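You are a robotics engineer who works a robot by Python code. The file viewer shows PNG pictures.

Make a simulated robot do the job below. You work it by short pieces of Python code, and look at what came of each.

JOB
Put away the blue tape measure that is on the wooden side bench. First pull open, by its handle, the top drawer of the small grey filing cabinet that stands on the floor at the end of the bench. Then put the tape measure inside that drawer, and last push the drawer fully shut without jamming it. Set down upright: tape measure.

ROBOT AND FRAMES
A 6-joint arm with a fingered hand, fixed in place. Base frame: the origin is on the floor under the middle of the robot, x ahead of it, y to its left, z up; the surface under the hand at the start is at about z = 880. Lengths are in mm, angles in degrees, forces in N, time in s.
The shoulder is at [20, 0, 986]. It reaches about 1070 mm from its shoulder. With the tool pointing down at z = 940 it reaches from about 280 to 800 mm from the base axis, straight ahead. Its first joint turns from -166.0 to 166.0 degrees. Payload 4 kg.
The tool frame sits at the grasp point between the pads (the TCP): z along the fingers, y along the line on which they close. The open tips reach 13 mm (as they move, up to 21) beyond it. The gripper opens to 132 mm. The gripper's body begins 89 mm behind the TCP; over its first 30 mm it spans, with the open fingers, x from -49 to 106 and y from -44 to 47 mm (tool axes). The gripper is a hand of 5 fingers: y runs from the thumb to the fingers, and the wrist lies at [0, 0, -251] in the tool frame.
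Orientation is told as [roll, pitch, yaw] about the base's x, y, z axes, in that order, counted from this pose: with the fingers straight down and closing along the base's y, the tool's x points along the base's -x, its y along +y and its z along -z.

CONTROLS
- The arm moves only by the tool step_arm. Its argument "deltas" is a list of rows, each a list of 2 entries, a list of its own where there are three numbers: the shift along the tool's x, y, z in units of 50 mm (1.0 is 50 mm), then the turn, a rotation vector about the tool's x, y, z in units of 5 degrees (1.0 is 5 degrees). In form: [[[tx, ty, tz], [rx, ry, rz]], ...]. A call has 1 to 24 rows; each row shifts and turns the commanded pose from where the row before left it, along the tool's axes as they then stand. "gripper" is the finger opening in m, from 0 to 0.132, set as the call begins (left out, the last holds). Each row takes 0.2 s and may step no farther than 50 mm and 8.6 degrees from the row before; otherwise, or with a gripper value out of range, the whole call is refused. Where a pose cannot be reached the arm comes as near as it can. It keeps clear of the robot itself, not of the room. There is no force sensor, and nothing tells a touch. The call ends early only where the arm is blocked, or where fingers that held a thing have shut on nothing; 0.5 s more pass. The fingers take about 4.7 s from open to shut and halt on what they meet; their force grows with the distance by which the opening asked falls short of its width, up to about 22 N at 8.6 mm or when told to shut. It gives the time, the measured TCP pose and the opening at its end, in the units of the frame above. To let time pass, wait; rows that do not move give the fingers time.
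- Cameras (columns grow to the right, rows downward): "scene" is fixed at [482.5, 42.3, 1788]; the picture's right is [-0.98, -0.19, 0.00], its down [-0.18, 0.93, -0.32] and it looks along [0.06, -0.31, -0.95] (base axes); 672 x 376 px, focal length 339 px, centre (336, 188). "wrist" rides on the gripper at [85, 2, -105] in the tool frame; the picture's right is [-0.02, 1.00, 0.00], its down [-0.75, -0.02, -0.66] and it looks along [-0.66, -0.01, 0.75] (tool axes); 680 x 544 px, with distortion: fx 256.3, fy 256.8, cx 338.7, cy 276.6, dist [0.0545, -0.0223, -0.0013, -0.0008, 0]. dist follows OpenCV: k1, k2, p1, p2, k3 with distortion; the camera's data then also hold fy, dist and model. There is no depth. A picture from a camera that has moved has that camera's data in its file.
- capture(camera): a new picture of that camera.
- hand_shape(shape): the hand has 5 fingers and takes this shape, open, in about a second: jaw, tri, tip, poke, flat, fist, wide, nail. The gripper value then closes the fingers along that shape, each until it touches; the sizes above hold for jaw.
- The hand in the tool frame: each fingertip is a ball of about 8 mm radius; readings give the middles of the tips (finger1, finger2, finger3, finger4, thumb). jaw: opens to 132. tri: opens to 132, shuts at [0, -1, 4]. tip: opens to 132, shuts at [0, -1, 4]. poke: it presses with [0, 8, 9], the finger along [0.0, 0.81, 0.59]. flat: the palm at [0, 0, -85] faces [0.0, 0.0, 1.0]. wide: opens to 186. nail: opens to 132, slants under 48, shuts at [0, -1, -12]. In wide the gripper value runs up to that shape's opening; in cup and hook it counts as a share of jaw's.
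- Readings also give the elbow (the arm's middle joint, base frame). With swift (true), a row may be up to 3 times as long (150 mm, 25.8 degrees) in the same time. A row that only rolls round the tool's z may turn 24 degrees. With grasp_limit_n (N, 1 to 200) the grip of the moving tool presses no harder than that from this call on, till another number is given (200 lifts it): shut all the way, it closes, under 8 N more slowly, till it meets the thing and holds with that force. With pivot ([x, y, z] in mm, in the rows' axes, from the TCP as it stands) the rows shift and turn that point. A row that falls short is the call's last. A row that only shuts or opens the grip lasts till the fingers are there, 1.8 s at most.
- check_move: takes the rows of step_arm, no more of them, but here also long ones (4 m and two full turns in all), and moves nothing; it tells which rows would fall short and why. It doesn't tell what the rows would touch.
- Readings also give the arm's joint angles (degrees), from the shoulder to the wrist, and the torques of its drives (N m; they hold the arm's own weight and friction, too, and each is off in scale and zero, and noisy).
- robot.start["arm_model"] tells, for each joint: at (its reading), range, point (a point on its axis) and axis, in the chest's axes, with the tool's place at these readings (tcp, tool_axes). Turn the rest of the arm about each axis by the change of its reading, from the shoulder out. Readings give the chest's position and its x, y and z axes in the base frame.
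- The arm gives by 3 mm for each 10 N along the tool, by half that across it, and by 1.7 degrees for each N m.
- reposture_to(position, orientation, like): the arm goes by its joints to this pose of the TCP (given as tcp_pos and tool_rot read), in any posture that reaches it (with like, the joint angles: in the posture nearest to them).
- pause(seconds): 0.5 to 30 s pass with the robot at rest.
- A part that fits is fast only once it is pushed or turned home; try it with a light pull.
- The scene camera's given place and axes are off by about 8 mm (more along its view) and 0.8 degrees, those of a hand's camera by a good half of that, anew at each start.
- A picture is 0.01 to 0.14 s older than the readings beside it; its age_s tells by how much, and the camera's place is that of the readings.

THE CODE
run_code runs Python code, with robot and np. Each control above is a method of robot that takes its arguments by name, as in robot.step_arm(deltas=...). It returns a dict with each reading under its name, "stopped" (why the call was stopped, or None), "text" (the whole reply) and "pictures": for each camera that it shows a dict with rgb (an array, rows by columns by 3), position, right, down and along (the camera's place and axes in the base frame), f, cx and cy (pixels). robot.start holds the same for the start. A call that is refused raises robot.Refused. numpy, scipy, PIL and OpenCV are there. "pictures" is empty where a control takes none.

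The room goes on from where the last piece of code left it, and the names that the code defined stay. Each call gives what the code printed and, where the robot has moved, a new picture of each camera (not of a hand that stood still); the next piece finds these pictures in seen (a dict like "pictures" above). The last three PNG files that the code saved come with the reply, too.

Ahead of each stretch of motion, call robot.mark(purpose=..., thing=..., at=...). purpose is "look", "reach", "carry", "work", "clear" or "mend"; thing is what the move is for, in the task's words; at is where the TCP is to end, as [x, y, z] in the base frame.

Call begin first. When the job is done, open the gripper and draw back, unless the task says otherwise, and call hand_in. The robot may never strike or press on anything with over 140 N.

Request:
begin()

```text
The code runs in /workdir/runs/start0.
clock: 0.0
tcp_pos: [260.4, -470.7, 1140.3]
tool_rot: [0.0, 0.1, 0.1]
grip_width: 131.8
shape: jaw
fingertips: [[34.5, 73.7, 5.2], [12.0, 73.6, 5.1], [-12.2, 74.5, 5.0], [-34.7, 74.3, 5.8], [-0.8, -75.8, 3.1]]
joint angles: [63.1, 16.7, 0.0, 82.6, -0.1, 80.7, -153.0]
joint torques: [0.17, -20.53, -2.11, -10.97, -0.42, -0.25, -0.19]
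elbow: [99.6, -150.6, 1411.1]
chest position: [1.8, 0.4, 985.9]
chest axes: [[1.0, 0.0, 0.0], [0.0, 1.0, 0.0], [0.0, 0.0, 1.0]]
at 0 s; pictures: scene, wrist
```

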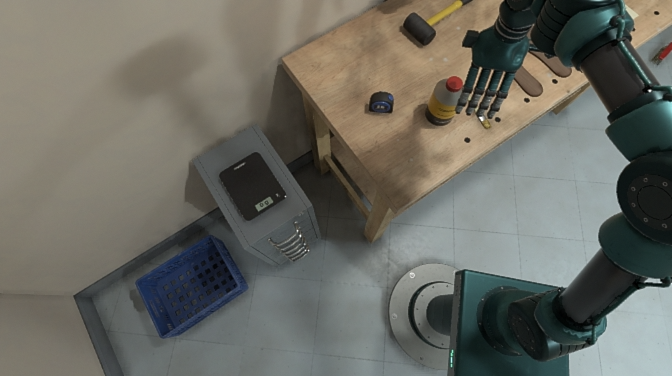

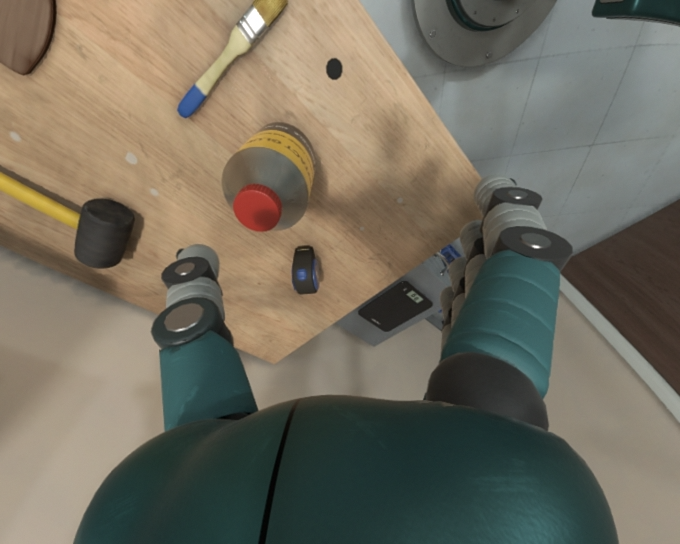

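```python
import numpy as np, cv2
from PIL import Image
s=robot.start
for k,v in s.items():
    if k!='pictures': print(k, v)
for c,p in s['pictures'].items():
    print(c,{k:(v if k!='rgb' else v.shape) for k,v in p.items()})
def crop(p,box,sc,name):
    im=Image.fromarray(p['rgb']).crop(box)
    im=im.resize((im.width*sc,im.height*sc),Image.BICUBIC); im.save(name)
crop(s['pictures']['scene'],(180,110,360,290),6,'a.png')
crop(s['pictures']['scene'],(340,50,480,150),7,'b.png')
crop(s['pictures']['wrist'],(260,200,480,370),5,'c.png')
```

```text
stopped None
text clock: 0.0
tcp_pos: [260.4, -470.7, 1140.3]
tool_rot: [0.0, 0.1, 0.1]
grip_width: 131.8
shape: jaw
fingertips: [[34.5, 73.7, 5.2], [12.0, 73.6, 5.1], [-12.2, 74.5, 5.0], [-34.7, 74.3, 5.8], [-0.8, -75.8, 3.1]]
joint angles: [63.1, 16.7, 0.0, 82.6, -0.1, 80.7, -153.0]
joint torques: [0.17, -20.53, -2.11, -10.97, -0.42, -0.25, -0.19]
elbow: [99.6, -150.6, 1411.1]
chest position: [1.8, 0.4, 985.9]
chest axes: [[1.0, 0.0, 0.0], [0.0, 1.0, 0.0], [0.0, 0.0, 1.0]]
clock 0.0
tcp_pos [260.4, -470.7, 1140.3]
tool_rot [0.0, 0.1, 0.1]
grip_width 131.8
shape jaw
fingertips [[34.5, 73.7, 5.2], [12.0, 73.6, 5.1], [-12.2, 74.5, 5.0], [-34.7, 74.3, 5.8], [-0.8, -75.8, 3.1]]
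joint angles [63.1, 16.7, 0.0, 82.6, -0.1, 80.7, -153.0]
joint torques [0.17, -20.53, -2.11, -10.97, -0.42, -0.25, -0.19]
elbow [99.6, -150.6, 1411.1]
chest position [1.8, 0.4, 985.9]
chest axes [[1.0, 0.0, 0.0], [0.0, 1.0, 0.0], [0.0, 0.0, 1.0]]
arm_model {'at': [63.07, 16.68, 0.0, 82.64, -0.06, 80.68, -153.01], 'range': [[-164.0, 164.0], [-84.0, 118.0], [0.0, 0.0], [2.0, 147.0], [-84.0, 84.0], [-115.0, 115.0], [-172.0, 172.0]], 'point': [[20.0, 0.0, -176.1], [20.0, 0.0, 0.0], [37.7, -34.9, 130.7], [96.6, -150.8, 424.0], [221.7, -397.0, 419.6], [259.3, -471.0, 406.0], [259.3, -471.0, 336.0]], 'axis': [[0.0, 0.0, -1.0], [0.8916, 0.4529, 0.0], [0.0, 0.0, 0.0], [0.8916, 0.4529, 0.0], [-0.0733, 0.1444, -0.9868], [0.8911, 0.4538, 0.0002], [0.0001, 0.0001, -1.0]], 'slides': [False, False, False, False, False, False, False], 'tcp': [259.4, -470.9, 154.6], 'tool_axes': [[-1.0, 0.0, -0.0001], [0.0, 1.0, 0.0001], [0.0001, 0.0001, -1.0]]}
scene {'position': array([ 482.5,   42.3, 1788. ]), 'right': array([-0.9814, -0.1921,  0.    ]), 'down': array([-0.1823,  0.931 , -0.3163]), 'along': array([ 0.0608, -0.3104, -0.9487]), 'f': 339.2, 'cx': 336.0, 'cy': 188.0, 'age_s': 0.051, 'rgb': (376, 672, 3)}
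wrist {'position': array([ 175. , -470.6, 1245.7]), 'right': array([ 2.180e-02,  9.998e-01, -6.000e-04]), 'down': array([ 0.7529, -0.016 ,  0.6579]), 'along': array([ 0.6577, -0.0148, -0.7531]), 'f': 256.3, 'cx': 338.7, 'cy': 276.6, 'fy': 256.8, 'dist': array([ 0.0545, -0.0223, -0.0013, -0.0008,  0.    ]), 'model': 'radial', 'age_s': 0.029, 'rgb': (544, 680, 3)}
at 0 s; pictures: a.png, b.png, c.png
```

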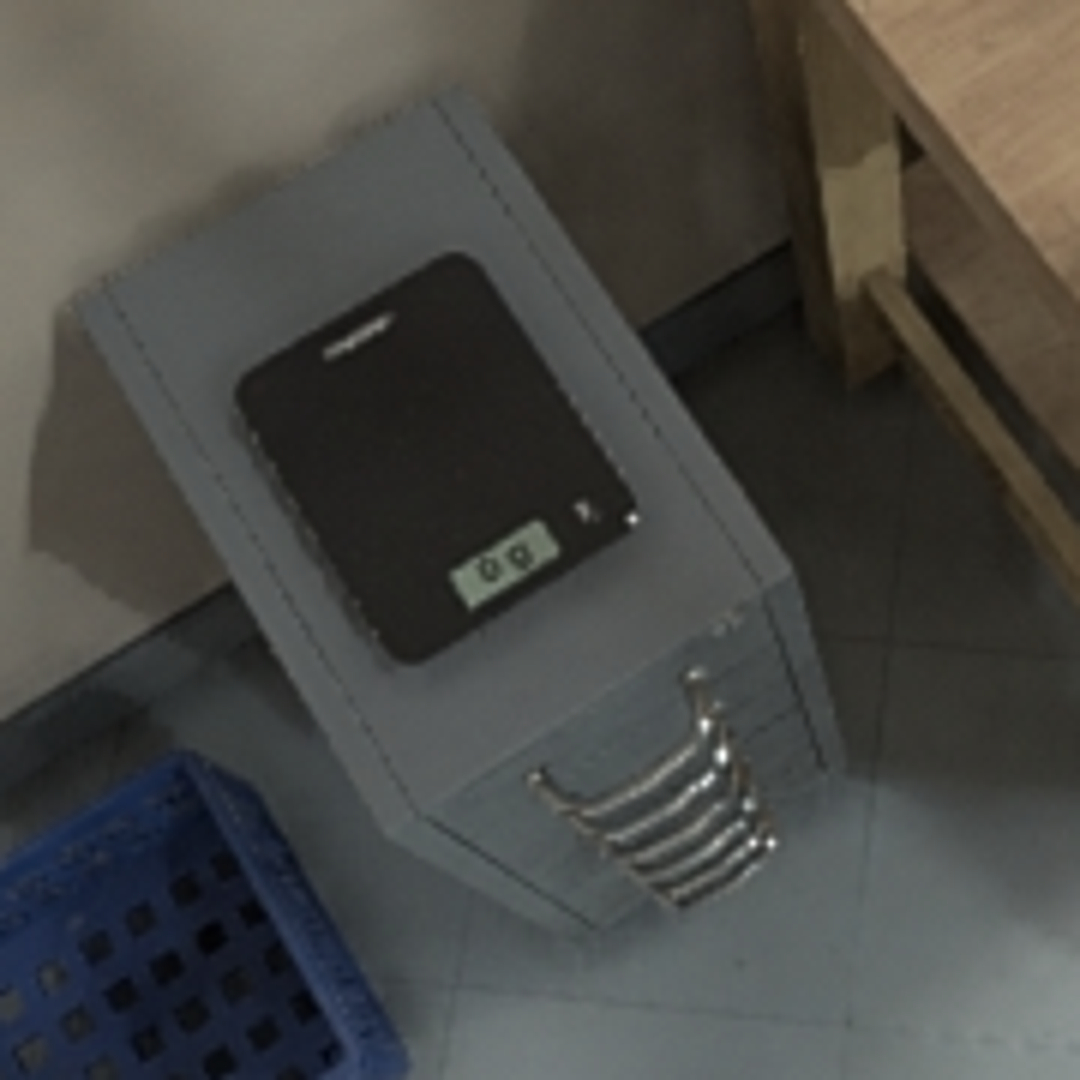

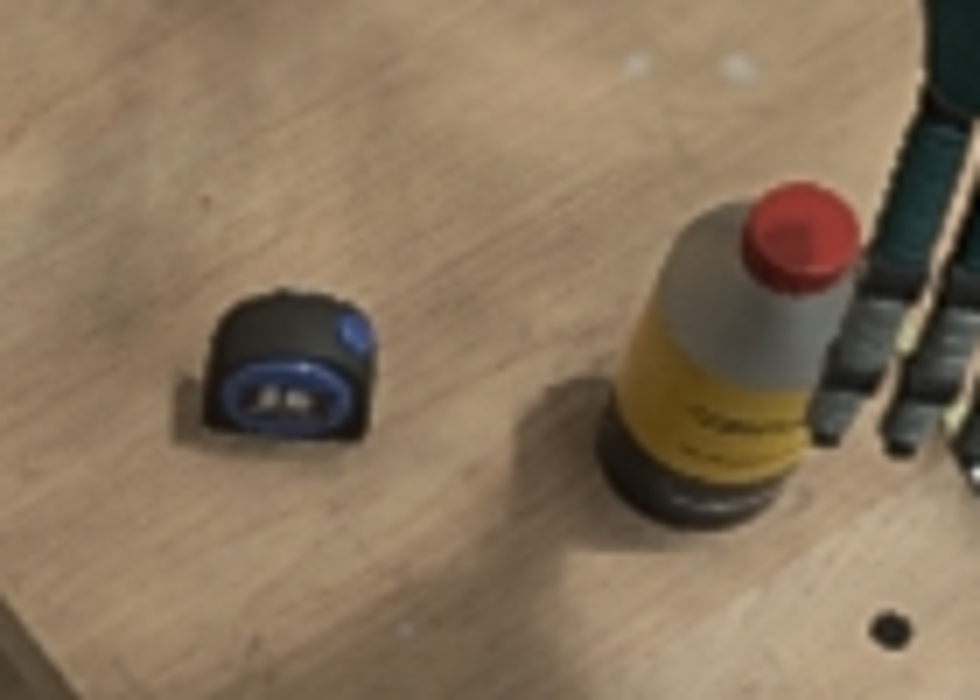

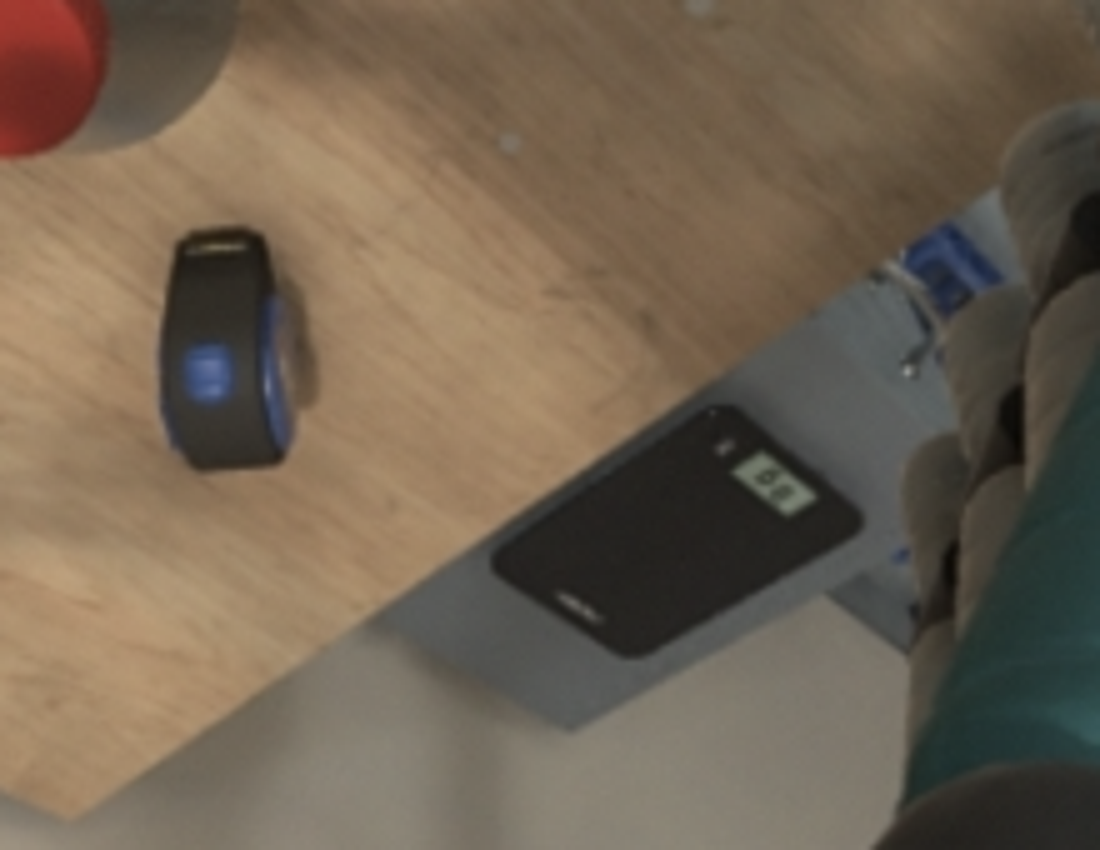

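```python
from scipy.spatial.transform import Rotation as Rot
def ray(p,u,v):
    if 'dist' in p and p.get('dist') is not None:
        K=np.array([[p['f'],0,p['cx']],[0,p.get('fy',p['f']),p['cy']],[0,0,1]])
        x,y=cv2.undistortPointsIter(np.array([[[u,v]]],float),K,np.array(p['dist']),None,None,(3,100,1e-9))[0,0]
    else:
        x=(u-p['cx'])/p['f']; y=(v-p['cy'])/p['f']
    d=np.array(p['along'])+x*np.array(p['right'])+y*np.array(p['down'])
    return np.array(p['position'],float), d/np.linalg.norm(d)
def onz(p,u,v,z):
    o,d=ray(p,u,v); return o+d*(z-o[2])/d[2]
def tri(*obs):
    A=np.zeros((3,3));b=np.zeros(3);rs=[]
    for p,u,v in obs:
        o,d=ray(p,u,v);M=np.eye(3)-np.outer(d,d);A+=M;b+=M@o;rs.append((o,M))
    X=np.linalg.solve(A,b)
    return X.round(1),[round(float(np.linalg.norm(M@(X-o))),1) for o,M in rs]
def proj(p,X):
    X=np.atleast_2d(np.array(X,float))-p['position']
    c=np.stack([X@p['right'],X@p['down'],X@p['along']],1)
    K=np.array([[p['f'],0,p['cx']],[0,p.get('fy',p['f']),p['cy']],[0,0,1]])
    dist=np.array(p['dist']) if p.get('dist') is not None else np.zeros(5)
    return cv2.projectPoints(c,np.zeros(3),np.zeros(3),K,dist)[0][:,0]
S0=s['pictures']['scene'];W0=s['pictures']['wrist']
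A=lambda x,y:(S0,180+x/6-.5,110+y/6-.5)
B=lambda x,y:(S0,340+x/7-.5,50+y/7-.5)
C=lambda x,y:(W0,260+x/5-.5,200+y/5-.5)
print('display',tri(A(505,565),C(775,482)))
print('logo',tri(A(358,337),C(580,607)))
print('button',tri(A(586,511),C(725,447)))
print('cab back far corner',tri(A(72,305),C(570,732)))
print('bench corner',tri((S0,281,58),C(72,822)))
print('tape button',tri(B(352,332),C(208,373)))
print('cap',tri(B(803,228),(W0,257,208)))
print('hole',tri(B(890,630),(W0,334,68.5)))
print('spot',tri(B(406,629),C(510,143)))
print('spot',tri(B(738,68),(W0,131.5,158)))
for z in (600,650,700,750):
    print(z,[onz(*A(*q),z).round() for q in [(72,305),(462,85),(795,570),(388,838)]])
print([onz(*A(*q),0).round() for q in [(845,775),(580,940)]])
```

```text
display (array([ 795.9, -229.2,  637.8]), [1.4, 1.4])
logo (array([ 919.7, -350.7,  641.5]), [1.7, 1.7])
button (array([ 756.2, -269.2,  644.1]), [1.8, 1.8])
cab back far corner (array([1107.3, -343.8,  622.1]), [1.5, 1.5])
bench corner (array([ 801.2, -657.4,  878.5]), [0.4, 0.4])
tape button (array([ 437. , -536.6,  939.5]), [1.3, 1.3])
cap (array([ 281.8, -549.1, 1031.1]), [3.2, 3.2])
hole (array([ 192.3, -475.6,  884.9]), [1.0, 1.0])
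spot (array([ 391. , -438.6,  880.2]), [0.2, 0.2])
spot (array([ 280.7, -745.5,  885.1]), [2.1, 2.1])
600 [array([1118., -350.,  600.]), array([ 917., -548.,  600.]), array([ 632., -268.,  600.]), array([829., -65., 600.])]
650 [array([1091., -333.,  650.]), array([ 899., -524.,  650.]), array([ 626., -255.,  650.]), array([815., -60., 650.])]
700 [array([1065., -317.,  700.]), array([ 881., -499.,  700.]), array([ 619., -242.,  700.]), array([800., -56., 700.])]
750 [array([1038., -300.,  750.]), array([ 863., -474.,  750.]), array([ 613., -229.,  750.]), array([786., -51., 750.])]
[array([ 624., -249.,    0.]), array([818., -66.,   0.])]
at 0 s; pictures: none, as the robot has not moved
```

```python
def avg(cam,n=6):
    ps=[robot.capture(camera=cam)['pictures'][cam] for i in range(n)]
    p=dict(ps[-1]); p['rgb']=np.mean([q['rgb'].astype(float) for q in ps],0).round().astype(np.uint8); return p
S1=avg('scene');W1=avg('wrist')
def crop(p,box,sc,name,g=1.0):
    a=(255*(p['rgb']/255.)**g).astype(np.uint8)
    im=Image.fromarray(a).crop(box)
    im=im.resize((im.width*sc,im.height*sc),Image.LANCZOS); im.save(name)
crop(S1,(240,195,330,275),12,'a.png',0.7)
crop(W1,(415,235,475,295),14,'b.png',0.7)
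crop(S1,(0,0,672,376),2,'c.png',0.8)
print(robot.capture(camera='scene')['text'])
```

```text
taken
at 0 s; pictures: a.png, b.png, c.png
```

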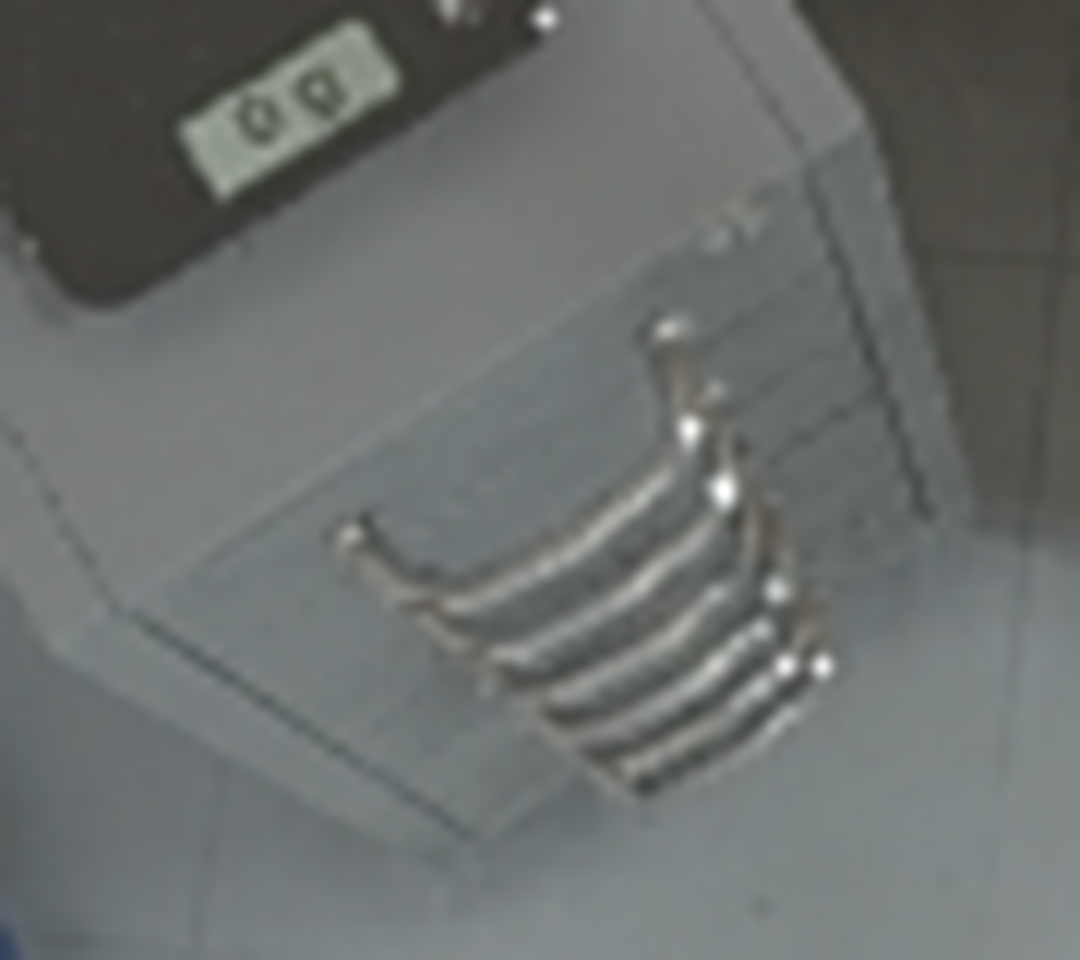

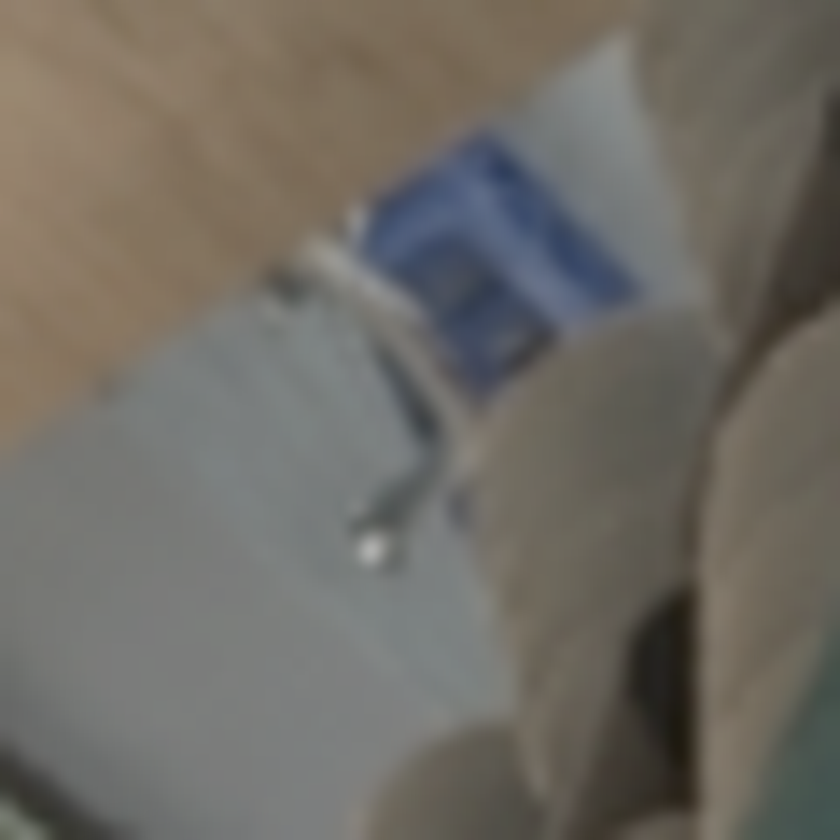

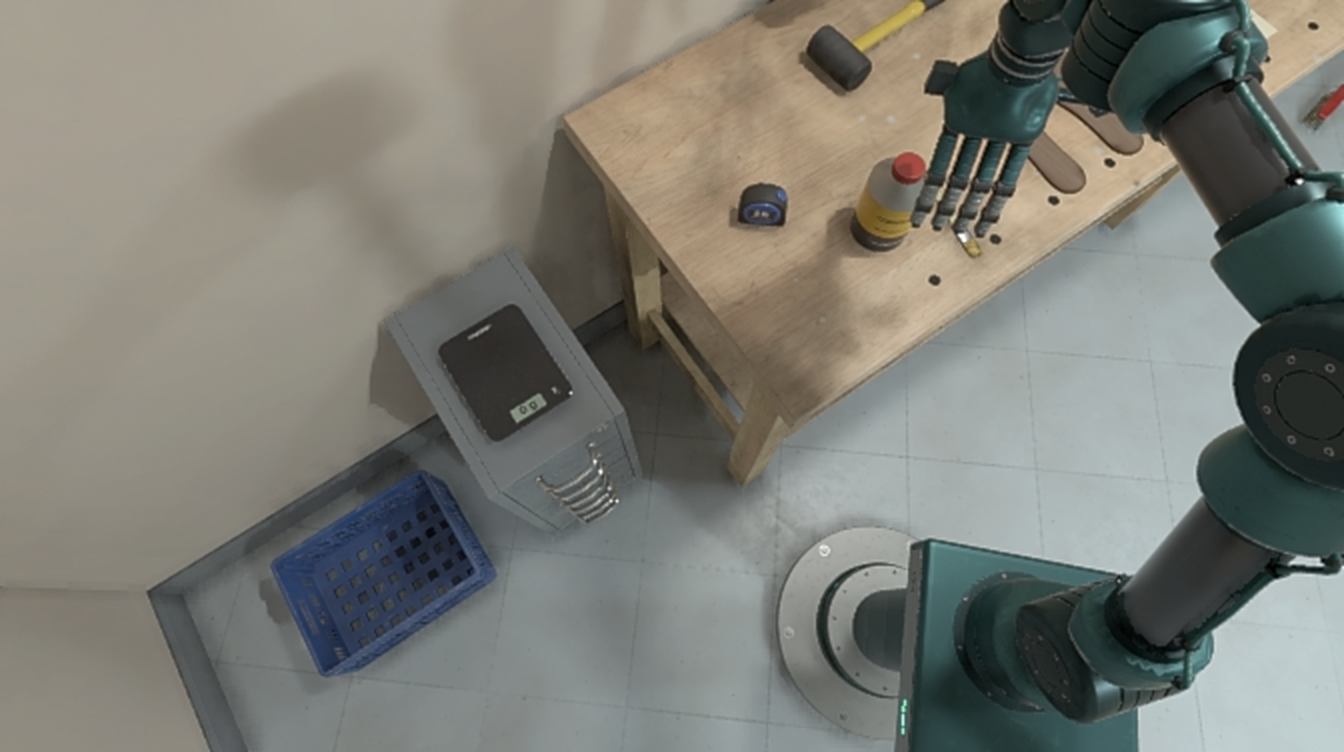

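```python
A=lambda x,y:(S1,240+x/12-.5,195+y/12-.5)
C=lambda x,y:(W1,415+x/14-.5,235+y/14-.5)
print('far foot',tri(A(348,533),C(372,548)))
print('near foot',tri(A(668,328),C(272,312)))
zt=620
c1=onz(*A(868,122),zt);c2=onz(*A(50,645),zt)
t=(c2-c1);print(c1,c2,np.linalg.norm(t));t/=np.linalg.norm(t);n=np.array([-t[1],t[0],0]);print(t,n,np.degrees(np.arctan2(n[1],n[0])))
cm=(c1+c2)/2
def onplane(p,u,v,P,N):
    o,d=ray(p,u,v);return o+d*((P-o)@N)/(d@N)
def cab(X): return np.array([(X-cm)@t,(X-cm)@n,X[2]]).round(1)
for q in [(348,533),(668,328),(712,392),(730,225),(780,300),(800,370),(830,425),(480,835),(930,520)]:
    print(q,cab(onplane(*A(*q),cm,n)))
for z in (530,545,560):
    print(z,[cab(onz(*A(*q),z)) for q in [(450,605),(570,555),(680,465)]])
print('bench',[onz(S1,u/2,v/2,880).round() for u,v in [(563,118),(792,425),(1180,168),(770,0)]])
print('robot plate',[onz(S1,u/2,v/2,810).round() for u,v in [(925,540),(912,750)]])
```

```text
far foot (array([ 767.3, -123.5,  557.6]), [3.1, 3.1])
near foot (array([ 671.9, -188.3,  598.1]), [7.6, 7.6])
[ 629.99398473 -261.7021588   620.        ] [826.04284362 -65.49501405 620.        ] 277.36690271932554
[0.70682139 0.70739206 0.        ] [-0.70739206  0.70682139  0.        ] 135.02312038695567
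(348, 533) [ 57.1  -0.  542.9]
(668, 328) [-58.3  -0.  542. ]
(712, 392) [-61.5   0.  436.6]
(730, 225) [-88.6  -0.  605.9]
(780, 300) [-94.6  -0.  493.5]
(800, 370) [-92.2   0.  392.1]
(830, 425) [-95.2  -0.  287.6]
(480, 835) [115.6   0.  -31.4]
(930, 520) [-121.7   -0.     4. ]
530 [array([ 43.2,  33.5, 530. ]), array([  4.4,  41. , 530. ]), array([-38.7,  36.1, 530. ])]
545 [array([ 42.3,  36.9, 545. ]), array([  4. ,  44.3, 545. ]), array([-38.6,  39.5, 545. ])]
560 [array([ 41.5,  40.4, 560. ]), array([  3.6,  47.6, 560. ]), array([-38.4,  42.9, 560. ])]
bench [array([ 798., -652.,  880.]), array([ 365., -217.,  880.]), array([-177., -746.,  880.]), array([ 506., -961.,  880.])]
robot plate [array([ 149., -107.,  810.]), array([146., 160., 810.])]
at 0 s; pictures: none, as the robot has not moved
```

```python
from scipy.spatial.transform import Slerp
from scipy.optimize import least_squares
from math import comb
R0=np.diag([-1.,1,-1]);Z=np.array([0,0,1.])
def rpy2R(r): return Rot.from_euler('xyz',r,degrees=True).as_matrix()@R0
def R2rpy(R): return Rot.from_matrix(R@R0.T).as_euler('xyz',degrees=True)
am=s['arm_model'];ch=np.array(s['chest position'])
def fk(q):
    R=np.eye(3);p=np.zeros(3);pts=[]
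    for i in range(7):
        a=np.array(am['axis'][i]);c=np.array(am['point'][i]);pts.append(R@c+p+ch)
        if np.linalg.norm(a)<.5: continue
        Ri=Rot.from_rotvec(a/np.linalg.norm(a)*np.radians(q[i]-am['at'][i])).as_matrix()
        p=p+R@(c-Ri@c);R=R@Ri
    return R@np.array(am['tcp'])+p+ch,R@np.array(am['tool_axes']).T,pts
def ik(P,R,q0):
    idx=[0,1,3,4,5,6]
    def f(x):
        q=np.zeros(7);q[idx]=x;p,r,_=fk(q)
        return np.r_[p-P,300*Rot.from_matrix(r@R.T).as_rotvec()]
    r=least_squares(f,np.array(q0)[idx]);q=np.zeros(7);q[idx]=r.x;return q,np.linalg.norm(r.fun)
def bez(ctrl,u):
    k=len(ctrl)-1;return sum(comb(k,i)*(1-u[:,None])**(k-i)*u[:,None]**i*np.array(c,float) for i,c in enumerate(ctrl))
def plan(P0,Ra,ctrl,Rb,vmax=46,wmax=7.5,rspan=(0,1),ramp=(2,3)):
    u=np.linspace(0,1,801);P=bez([P0]+list(ctrl),u)
    w=np.clip((u-rspan[0])/(rspan[1]-rspan[0]),0,1)
    if rspan!=(0,1): w=w*w*(3-2*w)
    rv=Rot.from_matrix(Ra.T@Rb).as_rotvec();ang=np.degrees(np.linalg.norm(rv))
    c=np.r_[0,np.cumsum(np.maximum(np.linalg.norm(np.diff(P,axis=0),axis=1)/vmax,np.diff(w)*ang/wmax)+1e-9)]
    for N in range(1,200):
        i=np.arange(N);v=np.minimum(1,np.minimum((i+1)/(ramp[0]+1),(N-i)/(ramp[1]+1)))
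        if v.sum()>=c[-1]-1e-5:break
    uu=np.interp(np.cumsum(v)/v.sum()*c[-1],c,u)
    return [(p,Ra@Rot.from_rotvec(rv*ww).as_matrix()) for p,ww in zip(bez([P0]+list(ctrl),uu),np.interp(uu,u,w))]
def rows(P,R,poses):
    out=[]
    for p,r in poses:
        out.append([(R.T@(p-P)/50).tolist(),(np.degrees(Rot.from_matrix(R.T@r).as_rotvec())/5).tolist()]);P,R=p,r
    return out
cmdP=np.array(s['tcp_pos']);cmdR=rpy2R(s['tool_rot']);last=s
def show(r):
    for k in ('stopped','clock','tcp_pos','tool_rot','grip_width','fingertips','joint angles','joint torques'): print(k,r[k])
def go(poses,**kw):
    global cmdP,cmdR,last
    r=robot.step_arm(deltas=rows(cmdP,cmdR,poses),**kw);last=r
    cmdP,cmdR=poses[-1];show(r);print('cmd',cmdP.round(1),R2rpy(cmdR).round(1))
    if r['stopped']: print(r['text'])
    return r
def preview(poses):
    q=last['joint angles']
    for p,r in poses:
        q,e=ik(p,r,q);print(p.round(),cab(p),q.round(),round(e,1))
    print(len(poses),robot.check_move(deltas=rows(cmdP,cmdR,poses[:24]))['text'])
def Rhandle(al):
    a=np.radians(al);z=-n*np.cos(a)-Z*np.sin(a);y=n*np.sin(a)-Z*np.cos(a);return np.stack([np.cross(y,z),y,z],1)
Rh=Rhandle(45);H=cm+43*n;H[2]=543
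print(R2rpy(Rh),H)
pre=H-100*Rh[:,2]
ps=plan(cmdP,cmdR,[[480,-230,1150],pre-220*Rh[:,2]+[0,0,80],pre],Rh)
preview(ps)
q=ik(pre,Rh,[0,40,0,90,0,30,-130])[0]
for d in (0,50,100,150,200,250):
    q,e=ik(H+d*n,Rh,q);print(d,q.round(),e)
```

```text
[-45.           0.          45.02312039] [ 697.60055559 -133.20526678  543.        ]
[ 270. -460. 1141.] [-533.1  114.5 1140.5] [  61.   16.    0.   84.    1.   80. -153.] 0.0
[ 290. -438. 1140.] [-503.8  116.5 1139.7] [  58.   14.    0.   87.    2.   77. -152.] 0.0
[ 317. -404. 1135.] [-460.2  120.7 1135.3] [  53.   11.    0.   92.    4.   73. -150.] 0.0
[ 344. -370. 1127.] [-417.3  126.2 1127.1] [  47.    9.    0.   96.    6.   69. -148.] 0.0
[ 369. -335. 1115.] [-375.4  132.7 1115.2] [  41.    7.    0.  101.    8.   64. -146.] 0.0
[ 392. -302. 1100.] [-334.8  139.9 1099.7] [  35.    6.    0.  105.   10.   59. -144.] 0.0
[ 415. -268. 1081.] [-295.8  147.6 1080.8] [  28.    6.    0.  109.   12.   54. -142.] 0.0
[ 435. -237. 1059.] [-258.4  155.4 1058.7] [  22.    6.    0.  112.   14.   48. -139.] 0.0
[ 455. -206. 1034.] [-223.   163.1 1033.7] [  16.    7.    0.  116.   16.   43. -136.] 0.0
[ 474. -177. 1006.] [-189.5  170.2 1006. ] [  11.   10.    0.  118.   18.   37. -133.] 0.0
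[ 491. -151.  976.] [-158.2  176.4  975.7] [   6.   13.    0.  121.   20.   31. -130.] 0.0
[ 508. -127.  943.] [-129.1  181.5  943. ] [   1.   17.    0.  123.   22.   24. -127.] 0.0
[ 525. -105.  908.] [-102.3  184.9  908.2] [  -3.   21.    0.  124.   24.   18. -124.] 0.0
[541. -87. 871.] [-78.1 186.3 871.4] [  -6.   26.    0.  124.   26.   12. -121.] 0.0
[557. -73. 833.] [-56.7 185.1 833. ] [  -9.   32.    0.  124.   28.    6. -119.] 0.0
[573. -63. 793.] [-38.3 180.9 793.2] [ -11.   39.    0.  123.   30.    0. -117.] 0.0
[589. -58. 753.] [-23.3 173.2 752.5] [ -12.   45.    0.  121.   32.   -5. -116.] 0.0
[605. -58. 712.] [-11.8 161.5 711.6] [ -13.   51.    0.  119.   34.  -10. -116.] 0.0
[622. -64. 671.] [ -4.2 145.6 671.3] [ -13.   58.    0.  115.   36.  -14. -116.] 0.0
[635. -72. 642.] [ -1.  130.8 642. ] [ -12.   63.    0.  112.   37.  -17. -117.] 0.0
[643. -79. 623.] [-1.000e-01  1.197e+02  6.230e+02] [ -11.   66.    0.  110.   38.  -19. -118.] 0.0
[648. -83. 614.] [ -0.  113.7 613.7] [ -11.   67.    0.  109.   39.  -20. -119.] 0.0
22 every row is in reach
fingertips at the last pose, as now bent (base frame): [[589.0, -74.0, 558.0], [606.0, -58.0, 558.0], [623.0, -41.0, 558.0], [639.0, -25.0, 558.0], [688.0, -124.0, 666.0]]
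0 [  -4.   77.    0.   94.   35.  -20. -128.] 2.9295601839446844e-12
50 [  -9.   76.    0.  100.   38.  -22. -120.] 2.731899673664937e-13
100 [ -14.   76.    0.  106.   41.  -23. -112.] 2.8035541262717574e-13
150 [ -20.   76.    0.  111.   44.  -23. -103.] 4.293267429727623e-13
200 [-26.  76.   0. 115.  46. -21. -95.] 2.1634168095550656e-13
250 [-33.  77.   0. 118.  47. -19. -87.] 5.335005117488449e-13
at 0 s; pictures: scene, wrist
```

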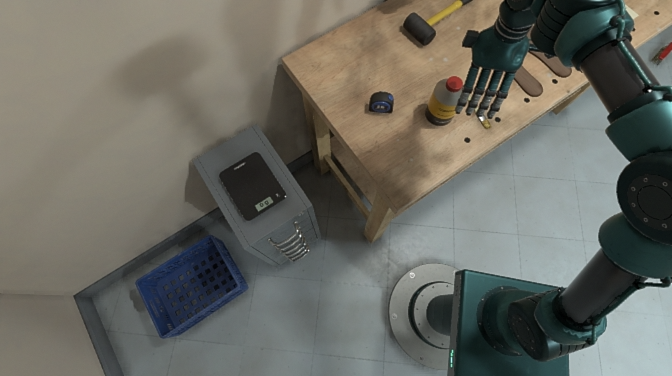

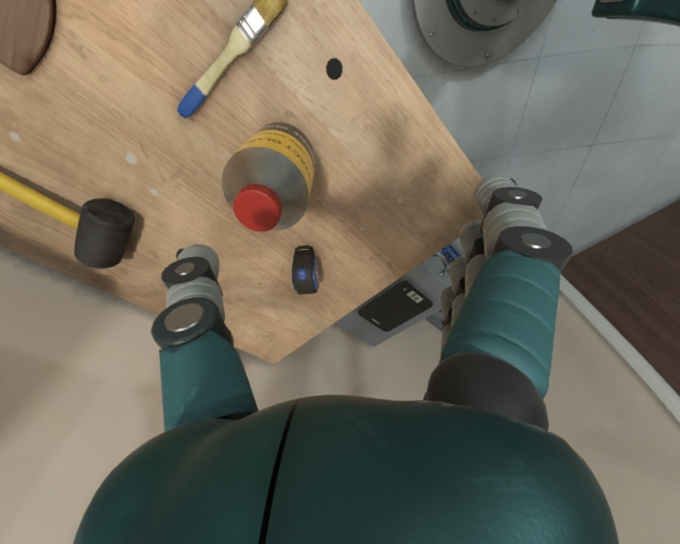

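```python
robot.mark(purpose='reach',thing='handle of the top drawer',at=H.round().tolist())
r=go(ps,gripper=0.044)
W2=avg('wrist',4);S2=avg('scene',4)
crop(W2,(0,0,680,544),2,'a.png',0.8)
crop(S2,(200,150,400,330),5,'b.png',0.8)
```

```text
stopped None
clock 5.0
tcp_pos [647.5, -84.0, 614.0]
tool_rot [-45.3, -0.1, 45.1]
grip_width 44.9
fingertips [[35.2, 29.7, 4.6], [12.1, 29.2, 4.6], [-11.8, 30.2, 4.9], [-35.7, 29.6, 5.5], [0.3, -31.4, 3.6]]
joint angles [-10.7, 67.0, 0.0, 108.6, 38.6, -20.2, -118.8]
joint torques [0.3, -31.15, -1.92, -3.33, 1.39, -0.81, -0.21]
cmd [647.6 -83.2 613.7] [-45.   0.  45.]
at 5 s; pictures: scene, wrist, a.png, b.png
```

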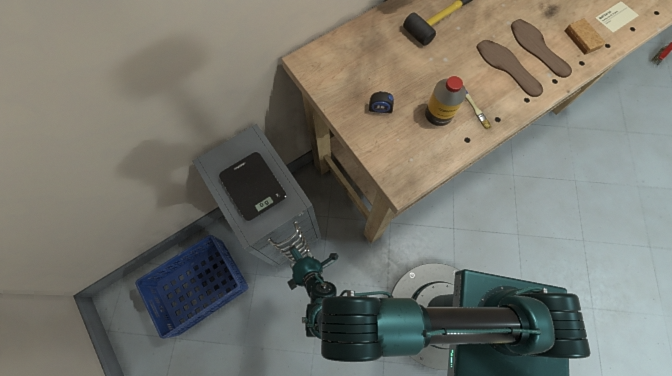

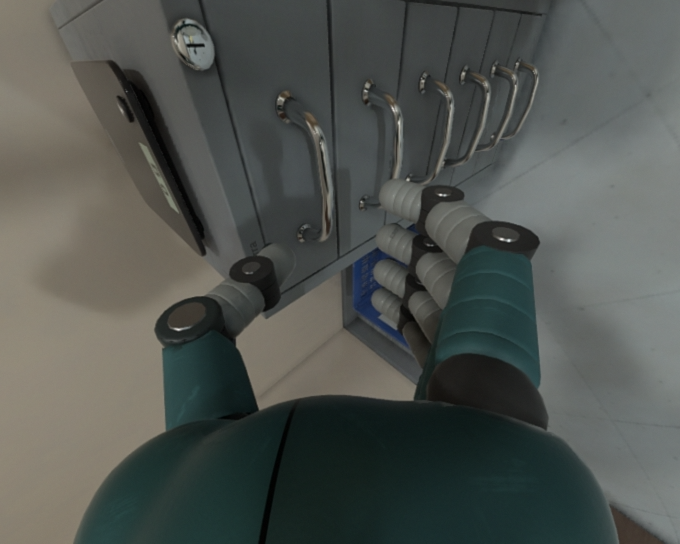

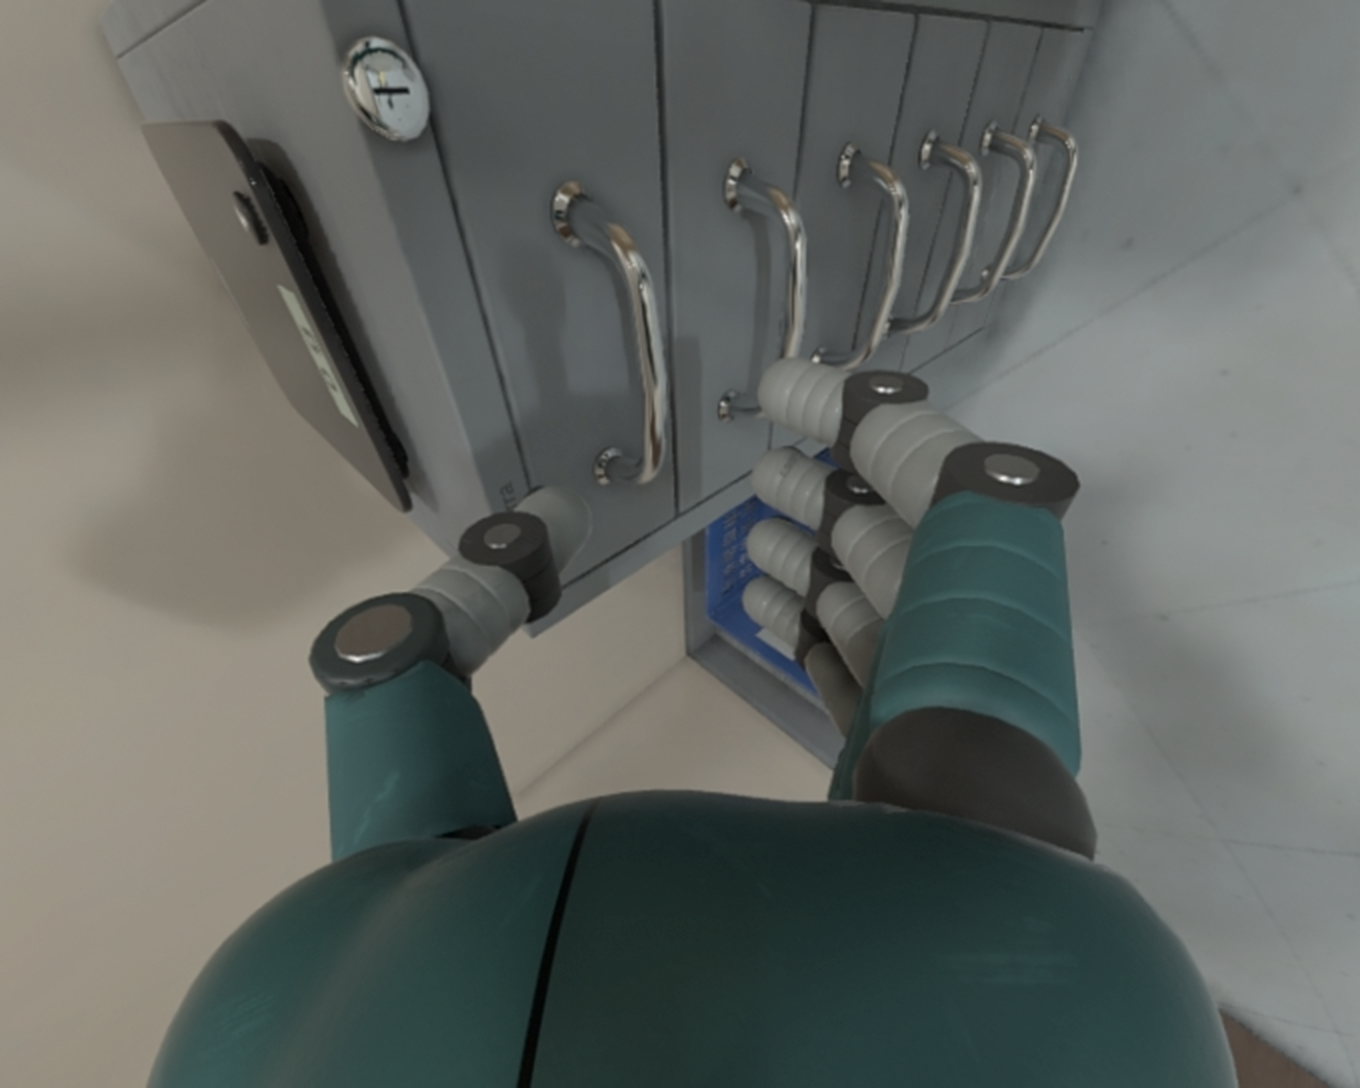

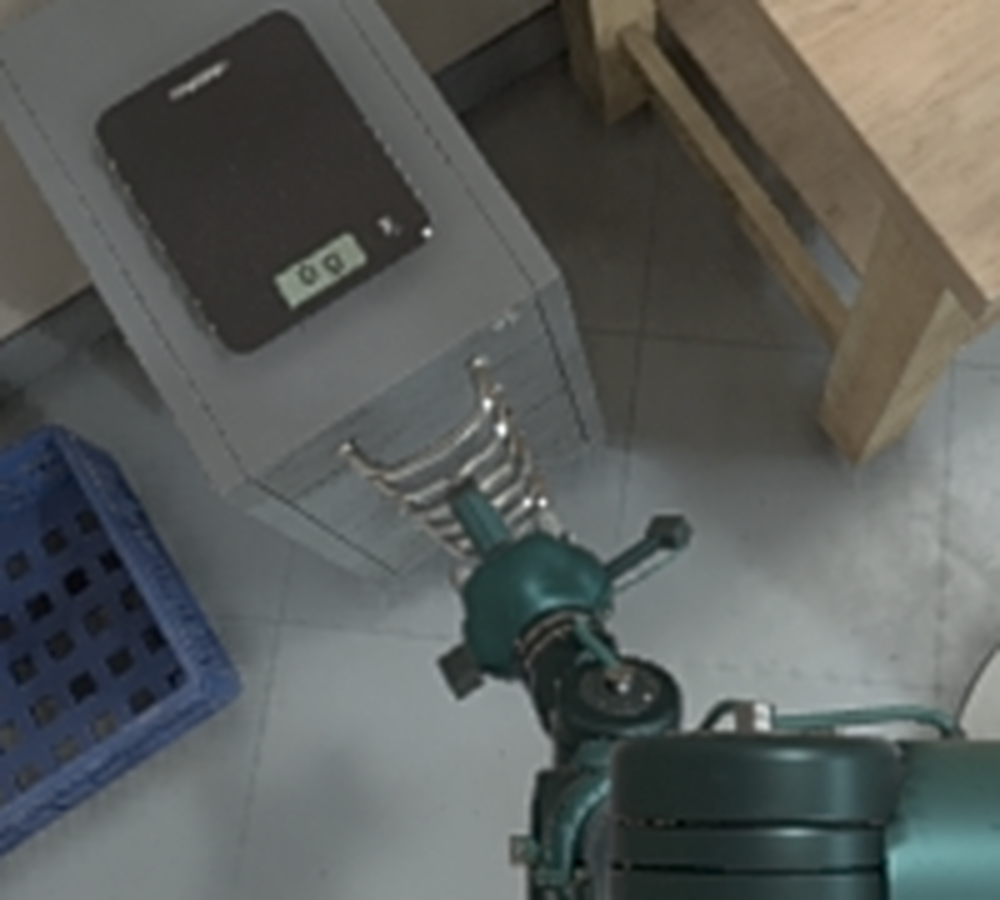

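```python
D=lambda x,y:(W2,x/2-.5,y/2-.5)
for nm,a,b in [('near foot',A(668,328),D(568,214)),('far foot',A(348,533),D(607,467)),('lock',A(730,225),D(387,88)),('far top corner',A(50,645),D(530,636)),('2nd foot',A(712,392),D(737,185)),('disp',A(290,110),D(318,355))]:
    X,e=tri(a,b);print(nm,cab(X),e,cab(onplane(*b,cm,n)))
for q in [(847,165),(930,149),(990,138),(1037,130),(400,0),(530,490),(657,0),(678,512),(812,5),(565,585),(1090,30)]:
    print(q,cab(onplane(*D(*q),cm,n)))
for z in (543,548,553):
    print(z,[cab(onz(*D(*q),z)) for q in [(620,245),(640,290),(651,350),(656,400),(654,445),(645,470)]])
crop(S2,(570,0,660,60),12,'a.png')
Rm=rpy2R(last['tool_rot']);Pm=np.array(last['tcp_pos'])
print(proj(W2,[Pm+Rm@np.array(f) for f in last['fingertips']])*2+1)
```

```text
near foot [-56.7   6.  564.4] [1.1, 1.1] [-54.6   0.  560. ]
far foot [ 53.7   1.3 556.7] [3.4, 3.4] [ 50.5  -0.  557.7]
lock [-87.8   1.6 611.8] [0.4, 0.4] [-87.5  -0.  611.1]
far top corner [136.6  -3.6 618.2] [3.8, 3.8] [126.8   0.  621. ]
2nd foot [-58.5  11.1 481.2] [2.0, 2.0] [-54.6  -0.  467.2]
disp [ 2.000e-01 -9.370e+01  6.372e+02] [1.7, 1.7] [-30.1  -0.  654.2]
(847, 165) [-54.5  -0.  376.5]
(930, 149) [-54.8   0.  281. ]
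(990, 138) [-54.9   0.  188.2]
(1037, 130) [-54.6  -0.   93.9]
(400, 0) [-103.9    0.   601.5]
(530, 490) [ 43.2   0.  600.7]
(657, 0) [-108.1   -0.   512.8]
(678, 512) [104.6  -0.  509. ]
(812, 5) [-110.7   -0.   424.2]
(565, 585) [107.3  -0.  594.6]
(1090, 30) [-114.1    0.    46.6]
543 [array([-43.6,   6.9, 543. ]), array([-29.9,  16.9, 543. ]), array([ -8.2,  21.5, 543. ]), array([ 13.,  23., 543.]), array([ 36.4,  19.9, 543. ]), array([ 53.7,  11.9, 543. ])]
548 [array([-45.1,  13.1, 548. ]), array([-31.8,  22.8, 548. ]), array([-10.9,  27.1, 548. ]), array([  9.5,  28.6, 548. ]), array([ 32.1,  25.6, 548. ]), array([ 48.8,  17.9, 548. ])]
553 [array([-46.6,  19.3, 553. ]), array([-33.8,  28.6, 553. ]), array([-13.6,  32.8, 553. ]), array([  6.1,  34.2, 553. ]), array([ 27.9,  31.4, 553. ]), array([ 44. ,  23.9, 553. ])]
[[823.93374524 402.79329241]
 [805.88658798 490.82081244]
 [796.784344   560.99678496]
 [784.35955899 616.50798883]
 [571.54791404 533.78593738]]
at 5 s; pictures: a.png
```

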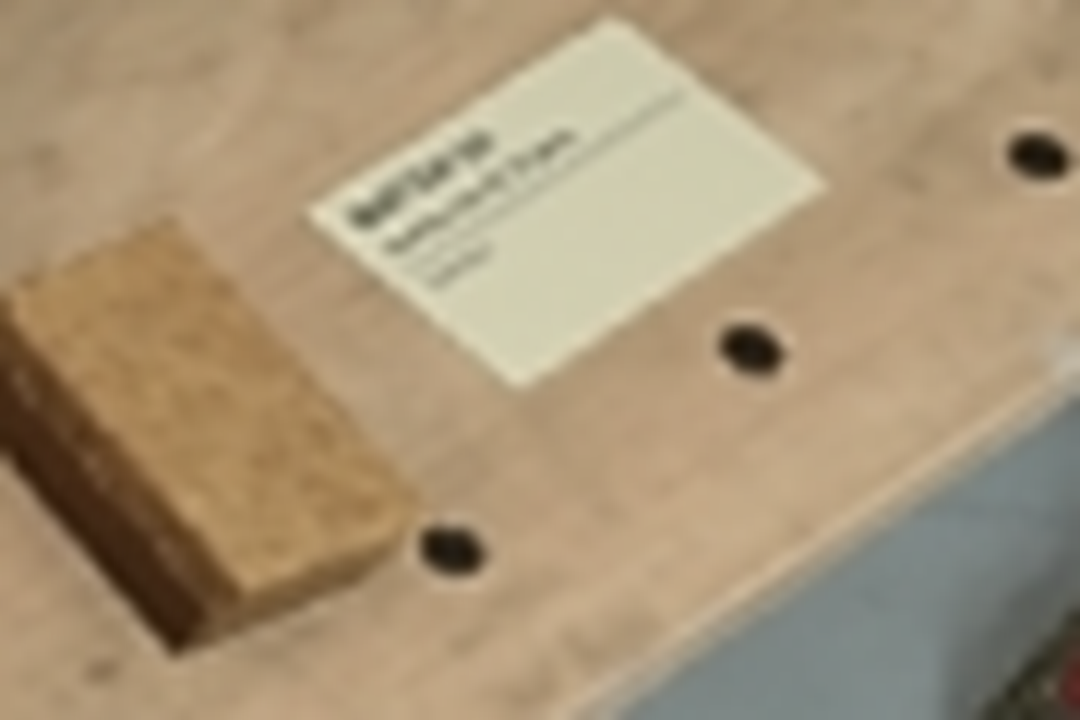

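```python
from PIL import ImageDraw
def overlay(p,box,sc,name,pts=(),rad=0,g=0.7,lines=()):
    a=(255*(p['rgb']/255.)**g).astype(np.uint8)
    im=Image.fromarray(a).crop(box);im=im.resize((im.width*sc,im.height*sc),Image.LANCZOS);d=ImageDraw.Draw(im)
    f=lambda X:[tuple(q) for q in (proj(p,X)+.5-np.array(box[:2]))*sc]
    for X in pts:
        u,v=f(X)[0];d.ellipse([u-2,v-2,u+2,v+2],fill='red')
        if rad:
            w=X-p['position'];w/=np.linalg.norm(w);e1=np.cross(w,p['right']);e1/=np.linalg.norm(e1);e2=np.cross(w,e1)
            d.line(f([X+rad*(np.cos(a)*e1+np.sin(a)*e2) for a in np.linspace(0,2*np.pi,40)]),fill='red')
    for a,b in lines: d.line(f(np.linspace(a,b,20)),fill='lime')
    im.save(name)
tips=lambda r:[np.array(r['tcp_pos'])+rpy2R(r['tool_rot'])@np.array(f) for f in r['fingertips']]
r2=last
overlay(W2,(220,160,460,340),5,'a.png',tips(r2),8)
overlay(W1,(150,160,550,350),3,'b.png',tips(s),8)
```

```text
at 5 s; pictures: a.png, b.png
```

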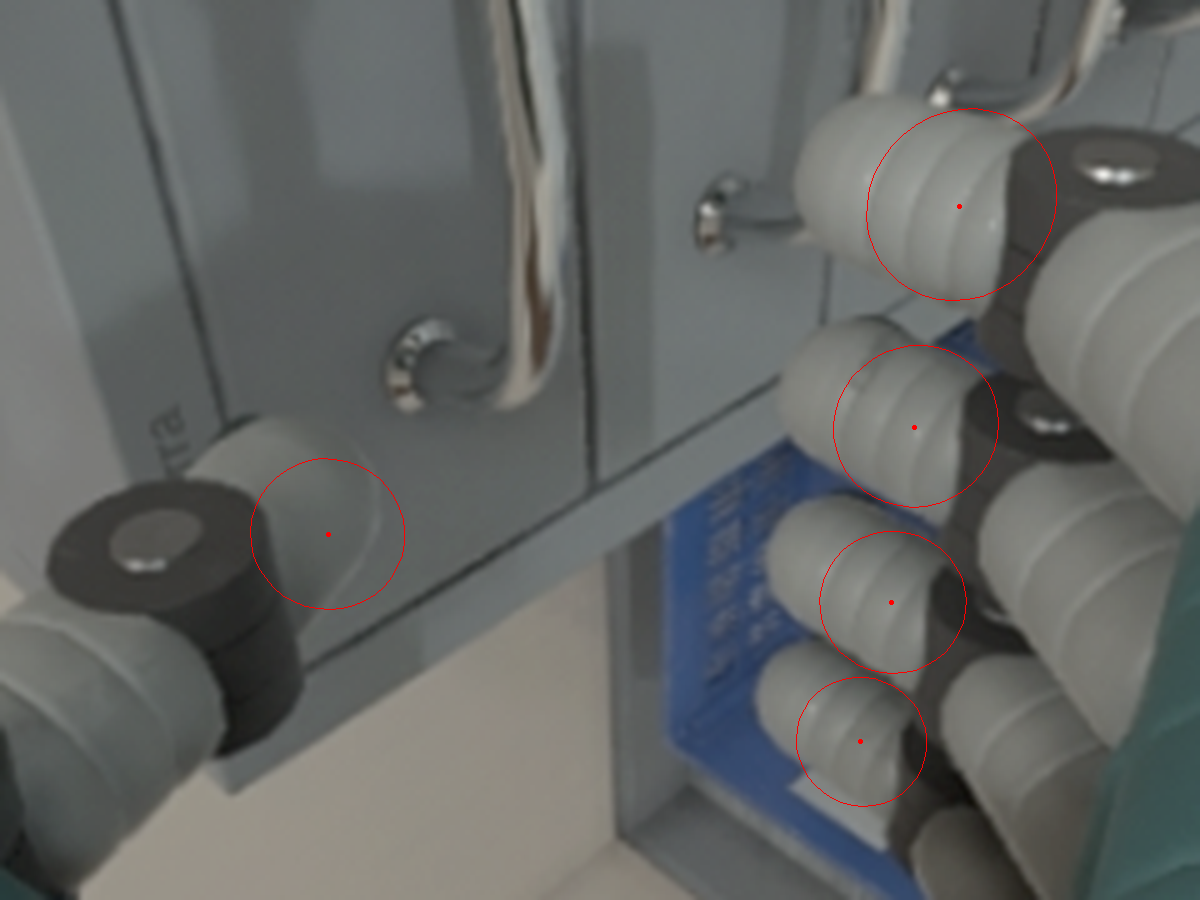

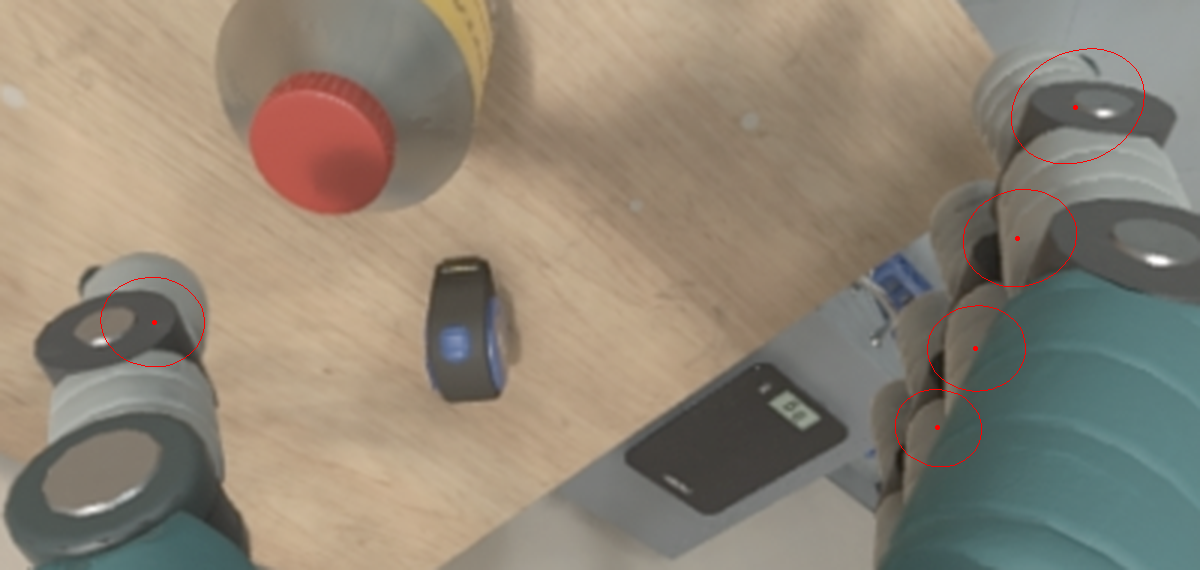

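```python
def corr(p,r,x):
    R=rpy2R(r['tool_rot']);q=dict(p);dR=Rot.from_rotvec(R@np.radians(x[3:])).as_matrix()
    q['position']=p['position']+R@x[:3]
    for k in('right','down','along'):q[k]=dR@p[k]
    return q
o2=np.array([(888,190),(860,398),(835,565),(820,705),(285,510)])/5+[220,160]-.5
o1=np.array([(1038,105),(985,230),(143,310)])/3+[150,160]-.5
def f(x):
    return np.r_[((proj(corr(W2,r2,x),tips(r2))-o2)/2).ravel(),((proj(corr(W1,s,x),np.array(tips(s))[[0,1,4]])-o1)/2.5).ravel(),x[:3]/3.5,x[3:]/0.4]
o=least_squares(f,np.zeros(6));xc=o.x;print(xc.round(2),o.fun.round(1))
W2c=corr(W2,r2,xc);W1c=corr(W1,s,xc)
D=lambda x,y:(W2c,x/2-.5,y/2-.5)
for nm,a,b in [('near foot',A(668,328),D(568,214)),('far foot',A(348,533),D(607,467)),('lock',A(730,225),D(387,88)),('far top corner',A(50,645),D(530,636)),('disp',A(290,110),D(318,355))]:
    X,e=tri(a,b);print(nm,cab(X),e,cab(onplane(*b,cm,n)))
for q in [(737,185),(847,165),(930,149),(990,138),(1037,130),(400,0),(530,490),(657,0),(678,512),(812,5),(565,585),(1090,30)]:
    print(q,cab(onplane(*D(*q),cm,n)))
for z in (550,555,560):
    print(z,[cab(onz(*D(*q),z)) for q in [(620,245),(640,290),(651,350),(656,400),(654,445),(645,470)]])
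```

```text
[ 0.3   4.66 -3.92  0.01 -0.23 -0.05] [ 1.  -0.3  0.1  0.6  0.9  1.2 -0.2  1.   0.6 -0.1 -1.  -1.1 -0.8 -0.6
 -0.8 -0.4  0.1  1.3 -1.1  0.  -0.6 -0.1]
near foot [-55.8   4.9 559.2] [2.1, 2.1] [-52.9   0.  555.3]
far foot [ 55.6   2.1 553.8] [1.0, 1.0] [ 55.9   0.  552.9]
lock [-87.8   0.7 608.4] [0.7, 0.7] [-87.    0.  608.1]
far top corner [138.4  -1.5 617.6] [1.0, 1.0] [135.1   0.  618.5]
disp [  1.4 -93.7 636. ] [0.3, 0.3] [-27.8  -0.  652.7]
(737, 185) [-52.7   0.  459.4]
(847, 165) [-52.4   0.  365.8]
(930, 149) [-52.5   0.  267.2]
(990, 138) [-52.4   0.  171.4]
(1037, 130) [-51.9   0.   74.1]
(400, 0) [-103.9   -0.   598.2]
(530, 490) [ 48.3   0.  597.4]
(657, 0) [-108.     0.   506.7]
(678, 512) [112.2  -0.  502.4]
(812, 5) [-110.5   -0.   415.3]
(565, 585) [114.9  -0.  591.2]
(1090, 30) [-113.2    0.    26. ]
550 [array([-45.2,  22.2, 550. ]), array([-32.2,  31.8, 550. ]), array([-11.7,  36.1, 550. ]), array([  8.5,  37.6, 550. ]), array([ 30.7,  34.7, 550. ]), array([ 47.2,  27. , 550. ])]
555 [array([-46.8,  28.4, 555. ]), array([-34.2,  37.6, 555. ]), array([-14.4,  41.8, 555. ]), array([  5. ,  43.2, 555. ]), array([ 26.4,  40.4, 555. ]), array([ 42.3,  33. , 555. ])]
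560 [array([-48.3,  34.6, 560. ]), array([-36.2,  43.4, 560. ]), array([-17.2,  47.4, 560. ]), array([  1.5,  48.8, 560. ]), array([ 22.1,  46.1, 560. ]), array([ 37.4,  39. , 560. ])]
at 5 s; pictures: none, as the robot has not moved
```

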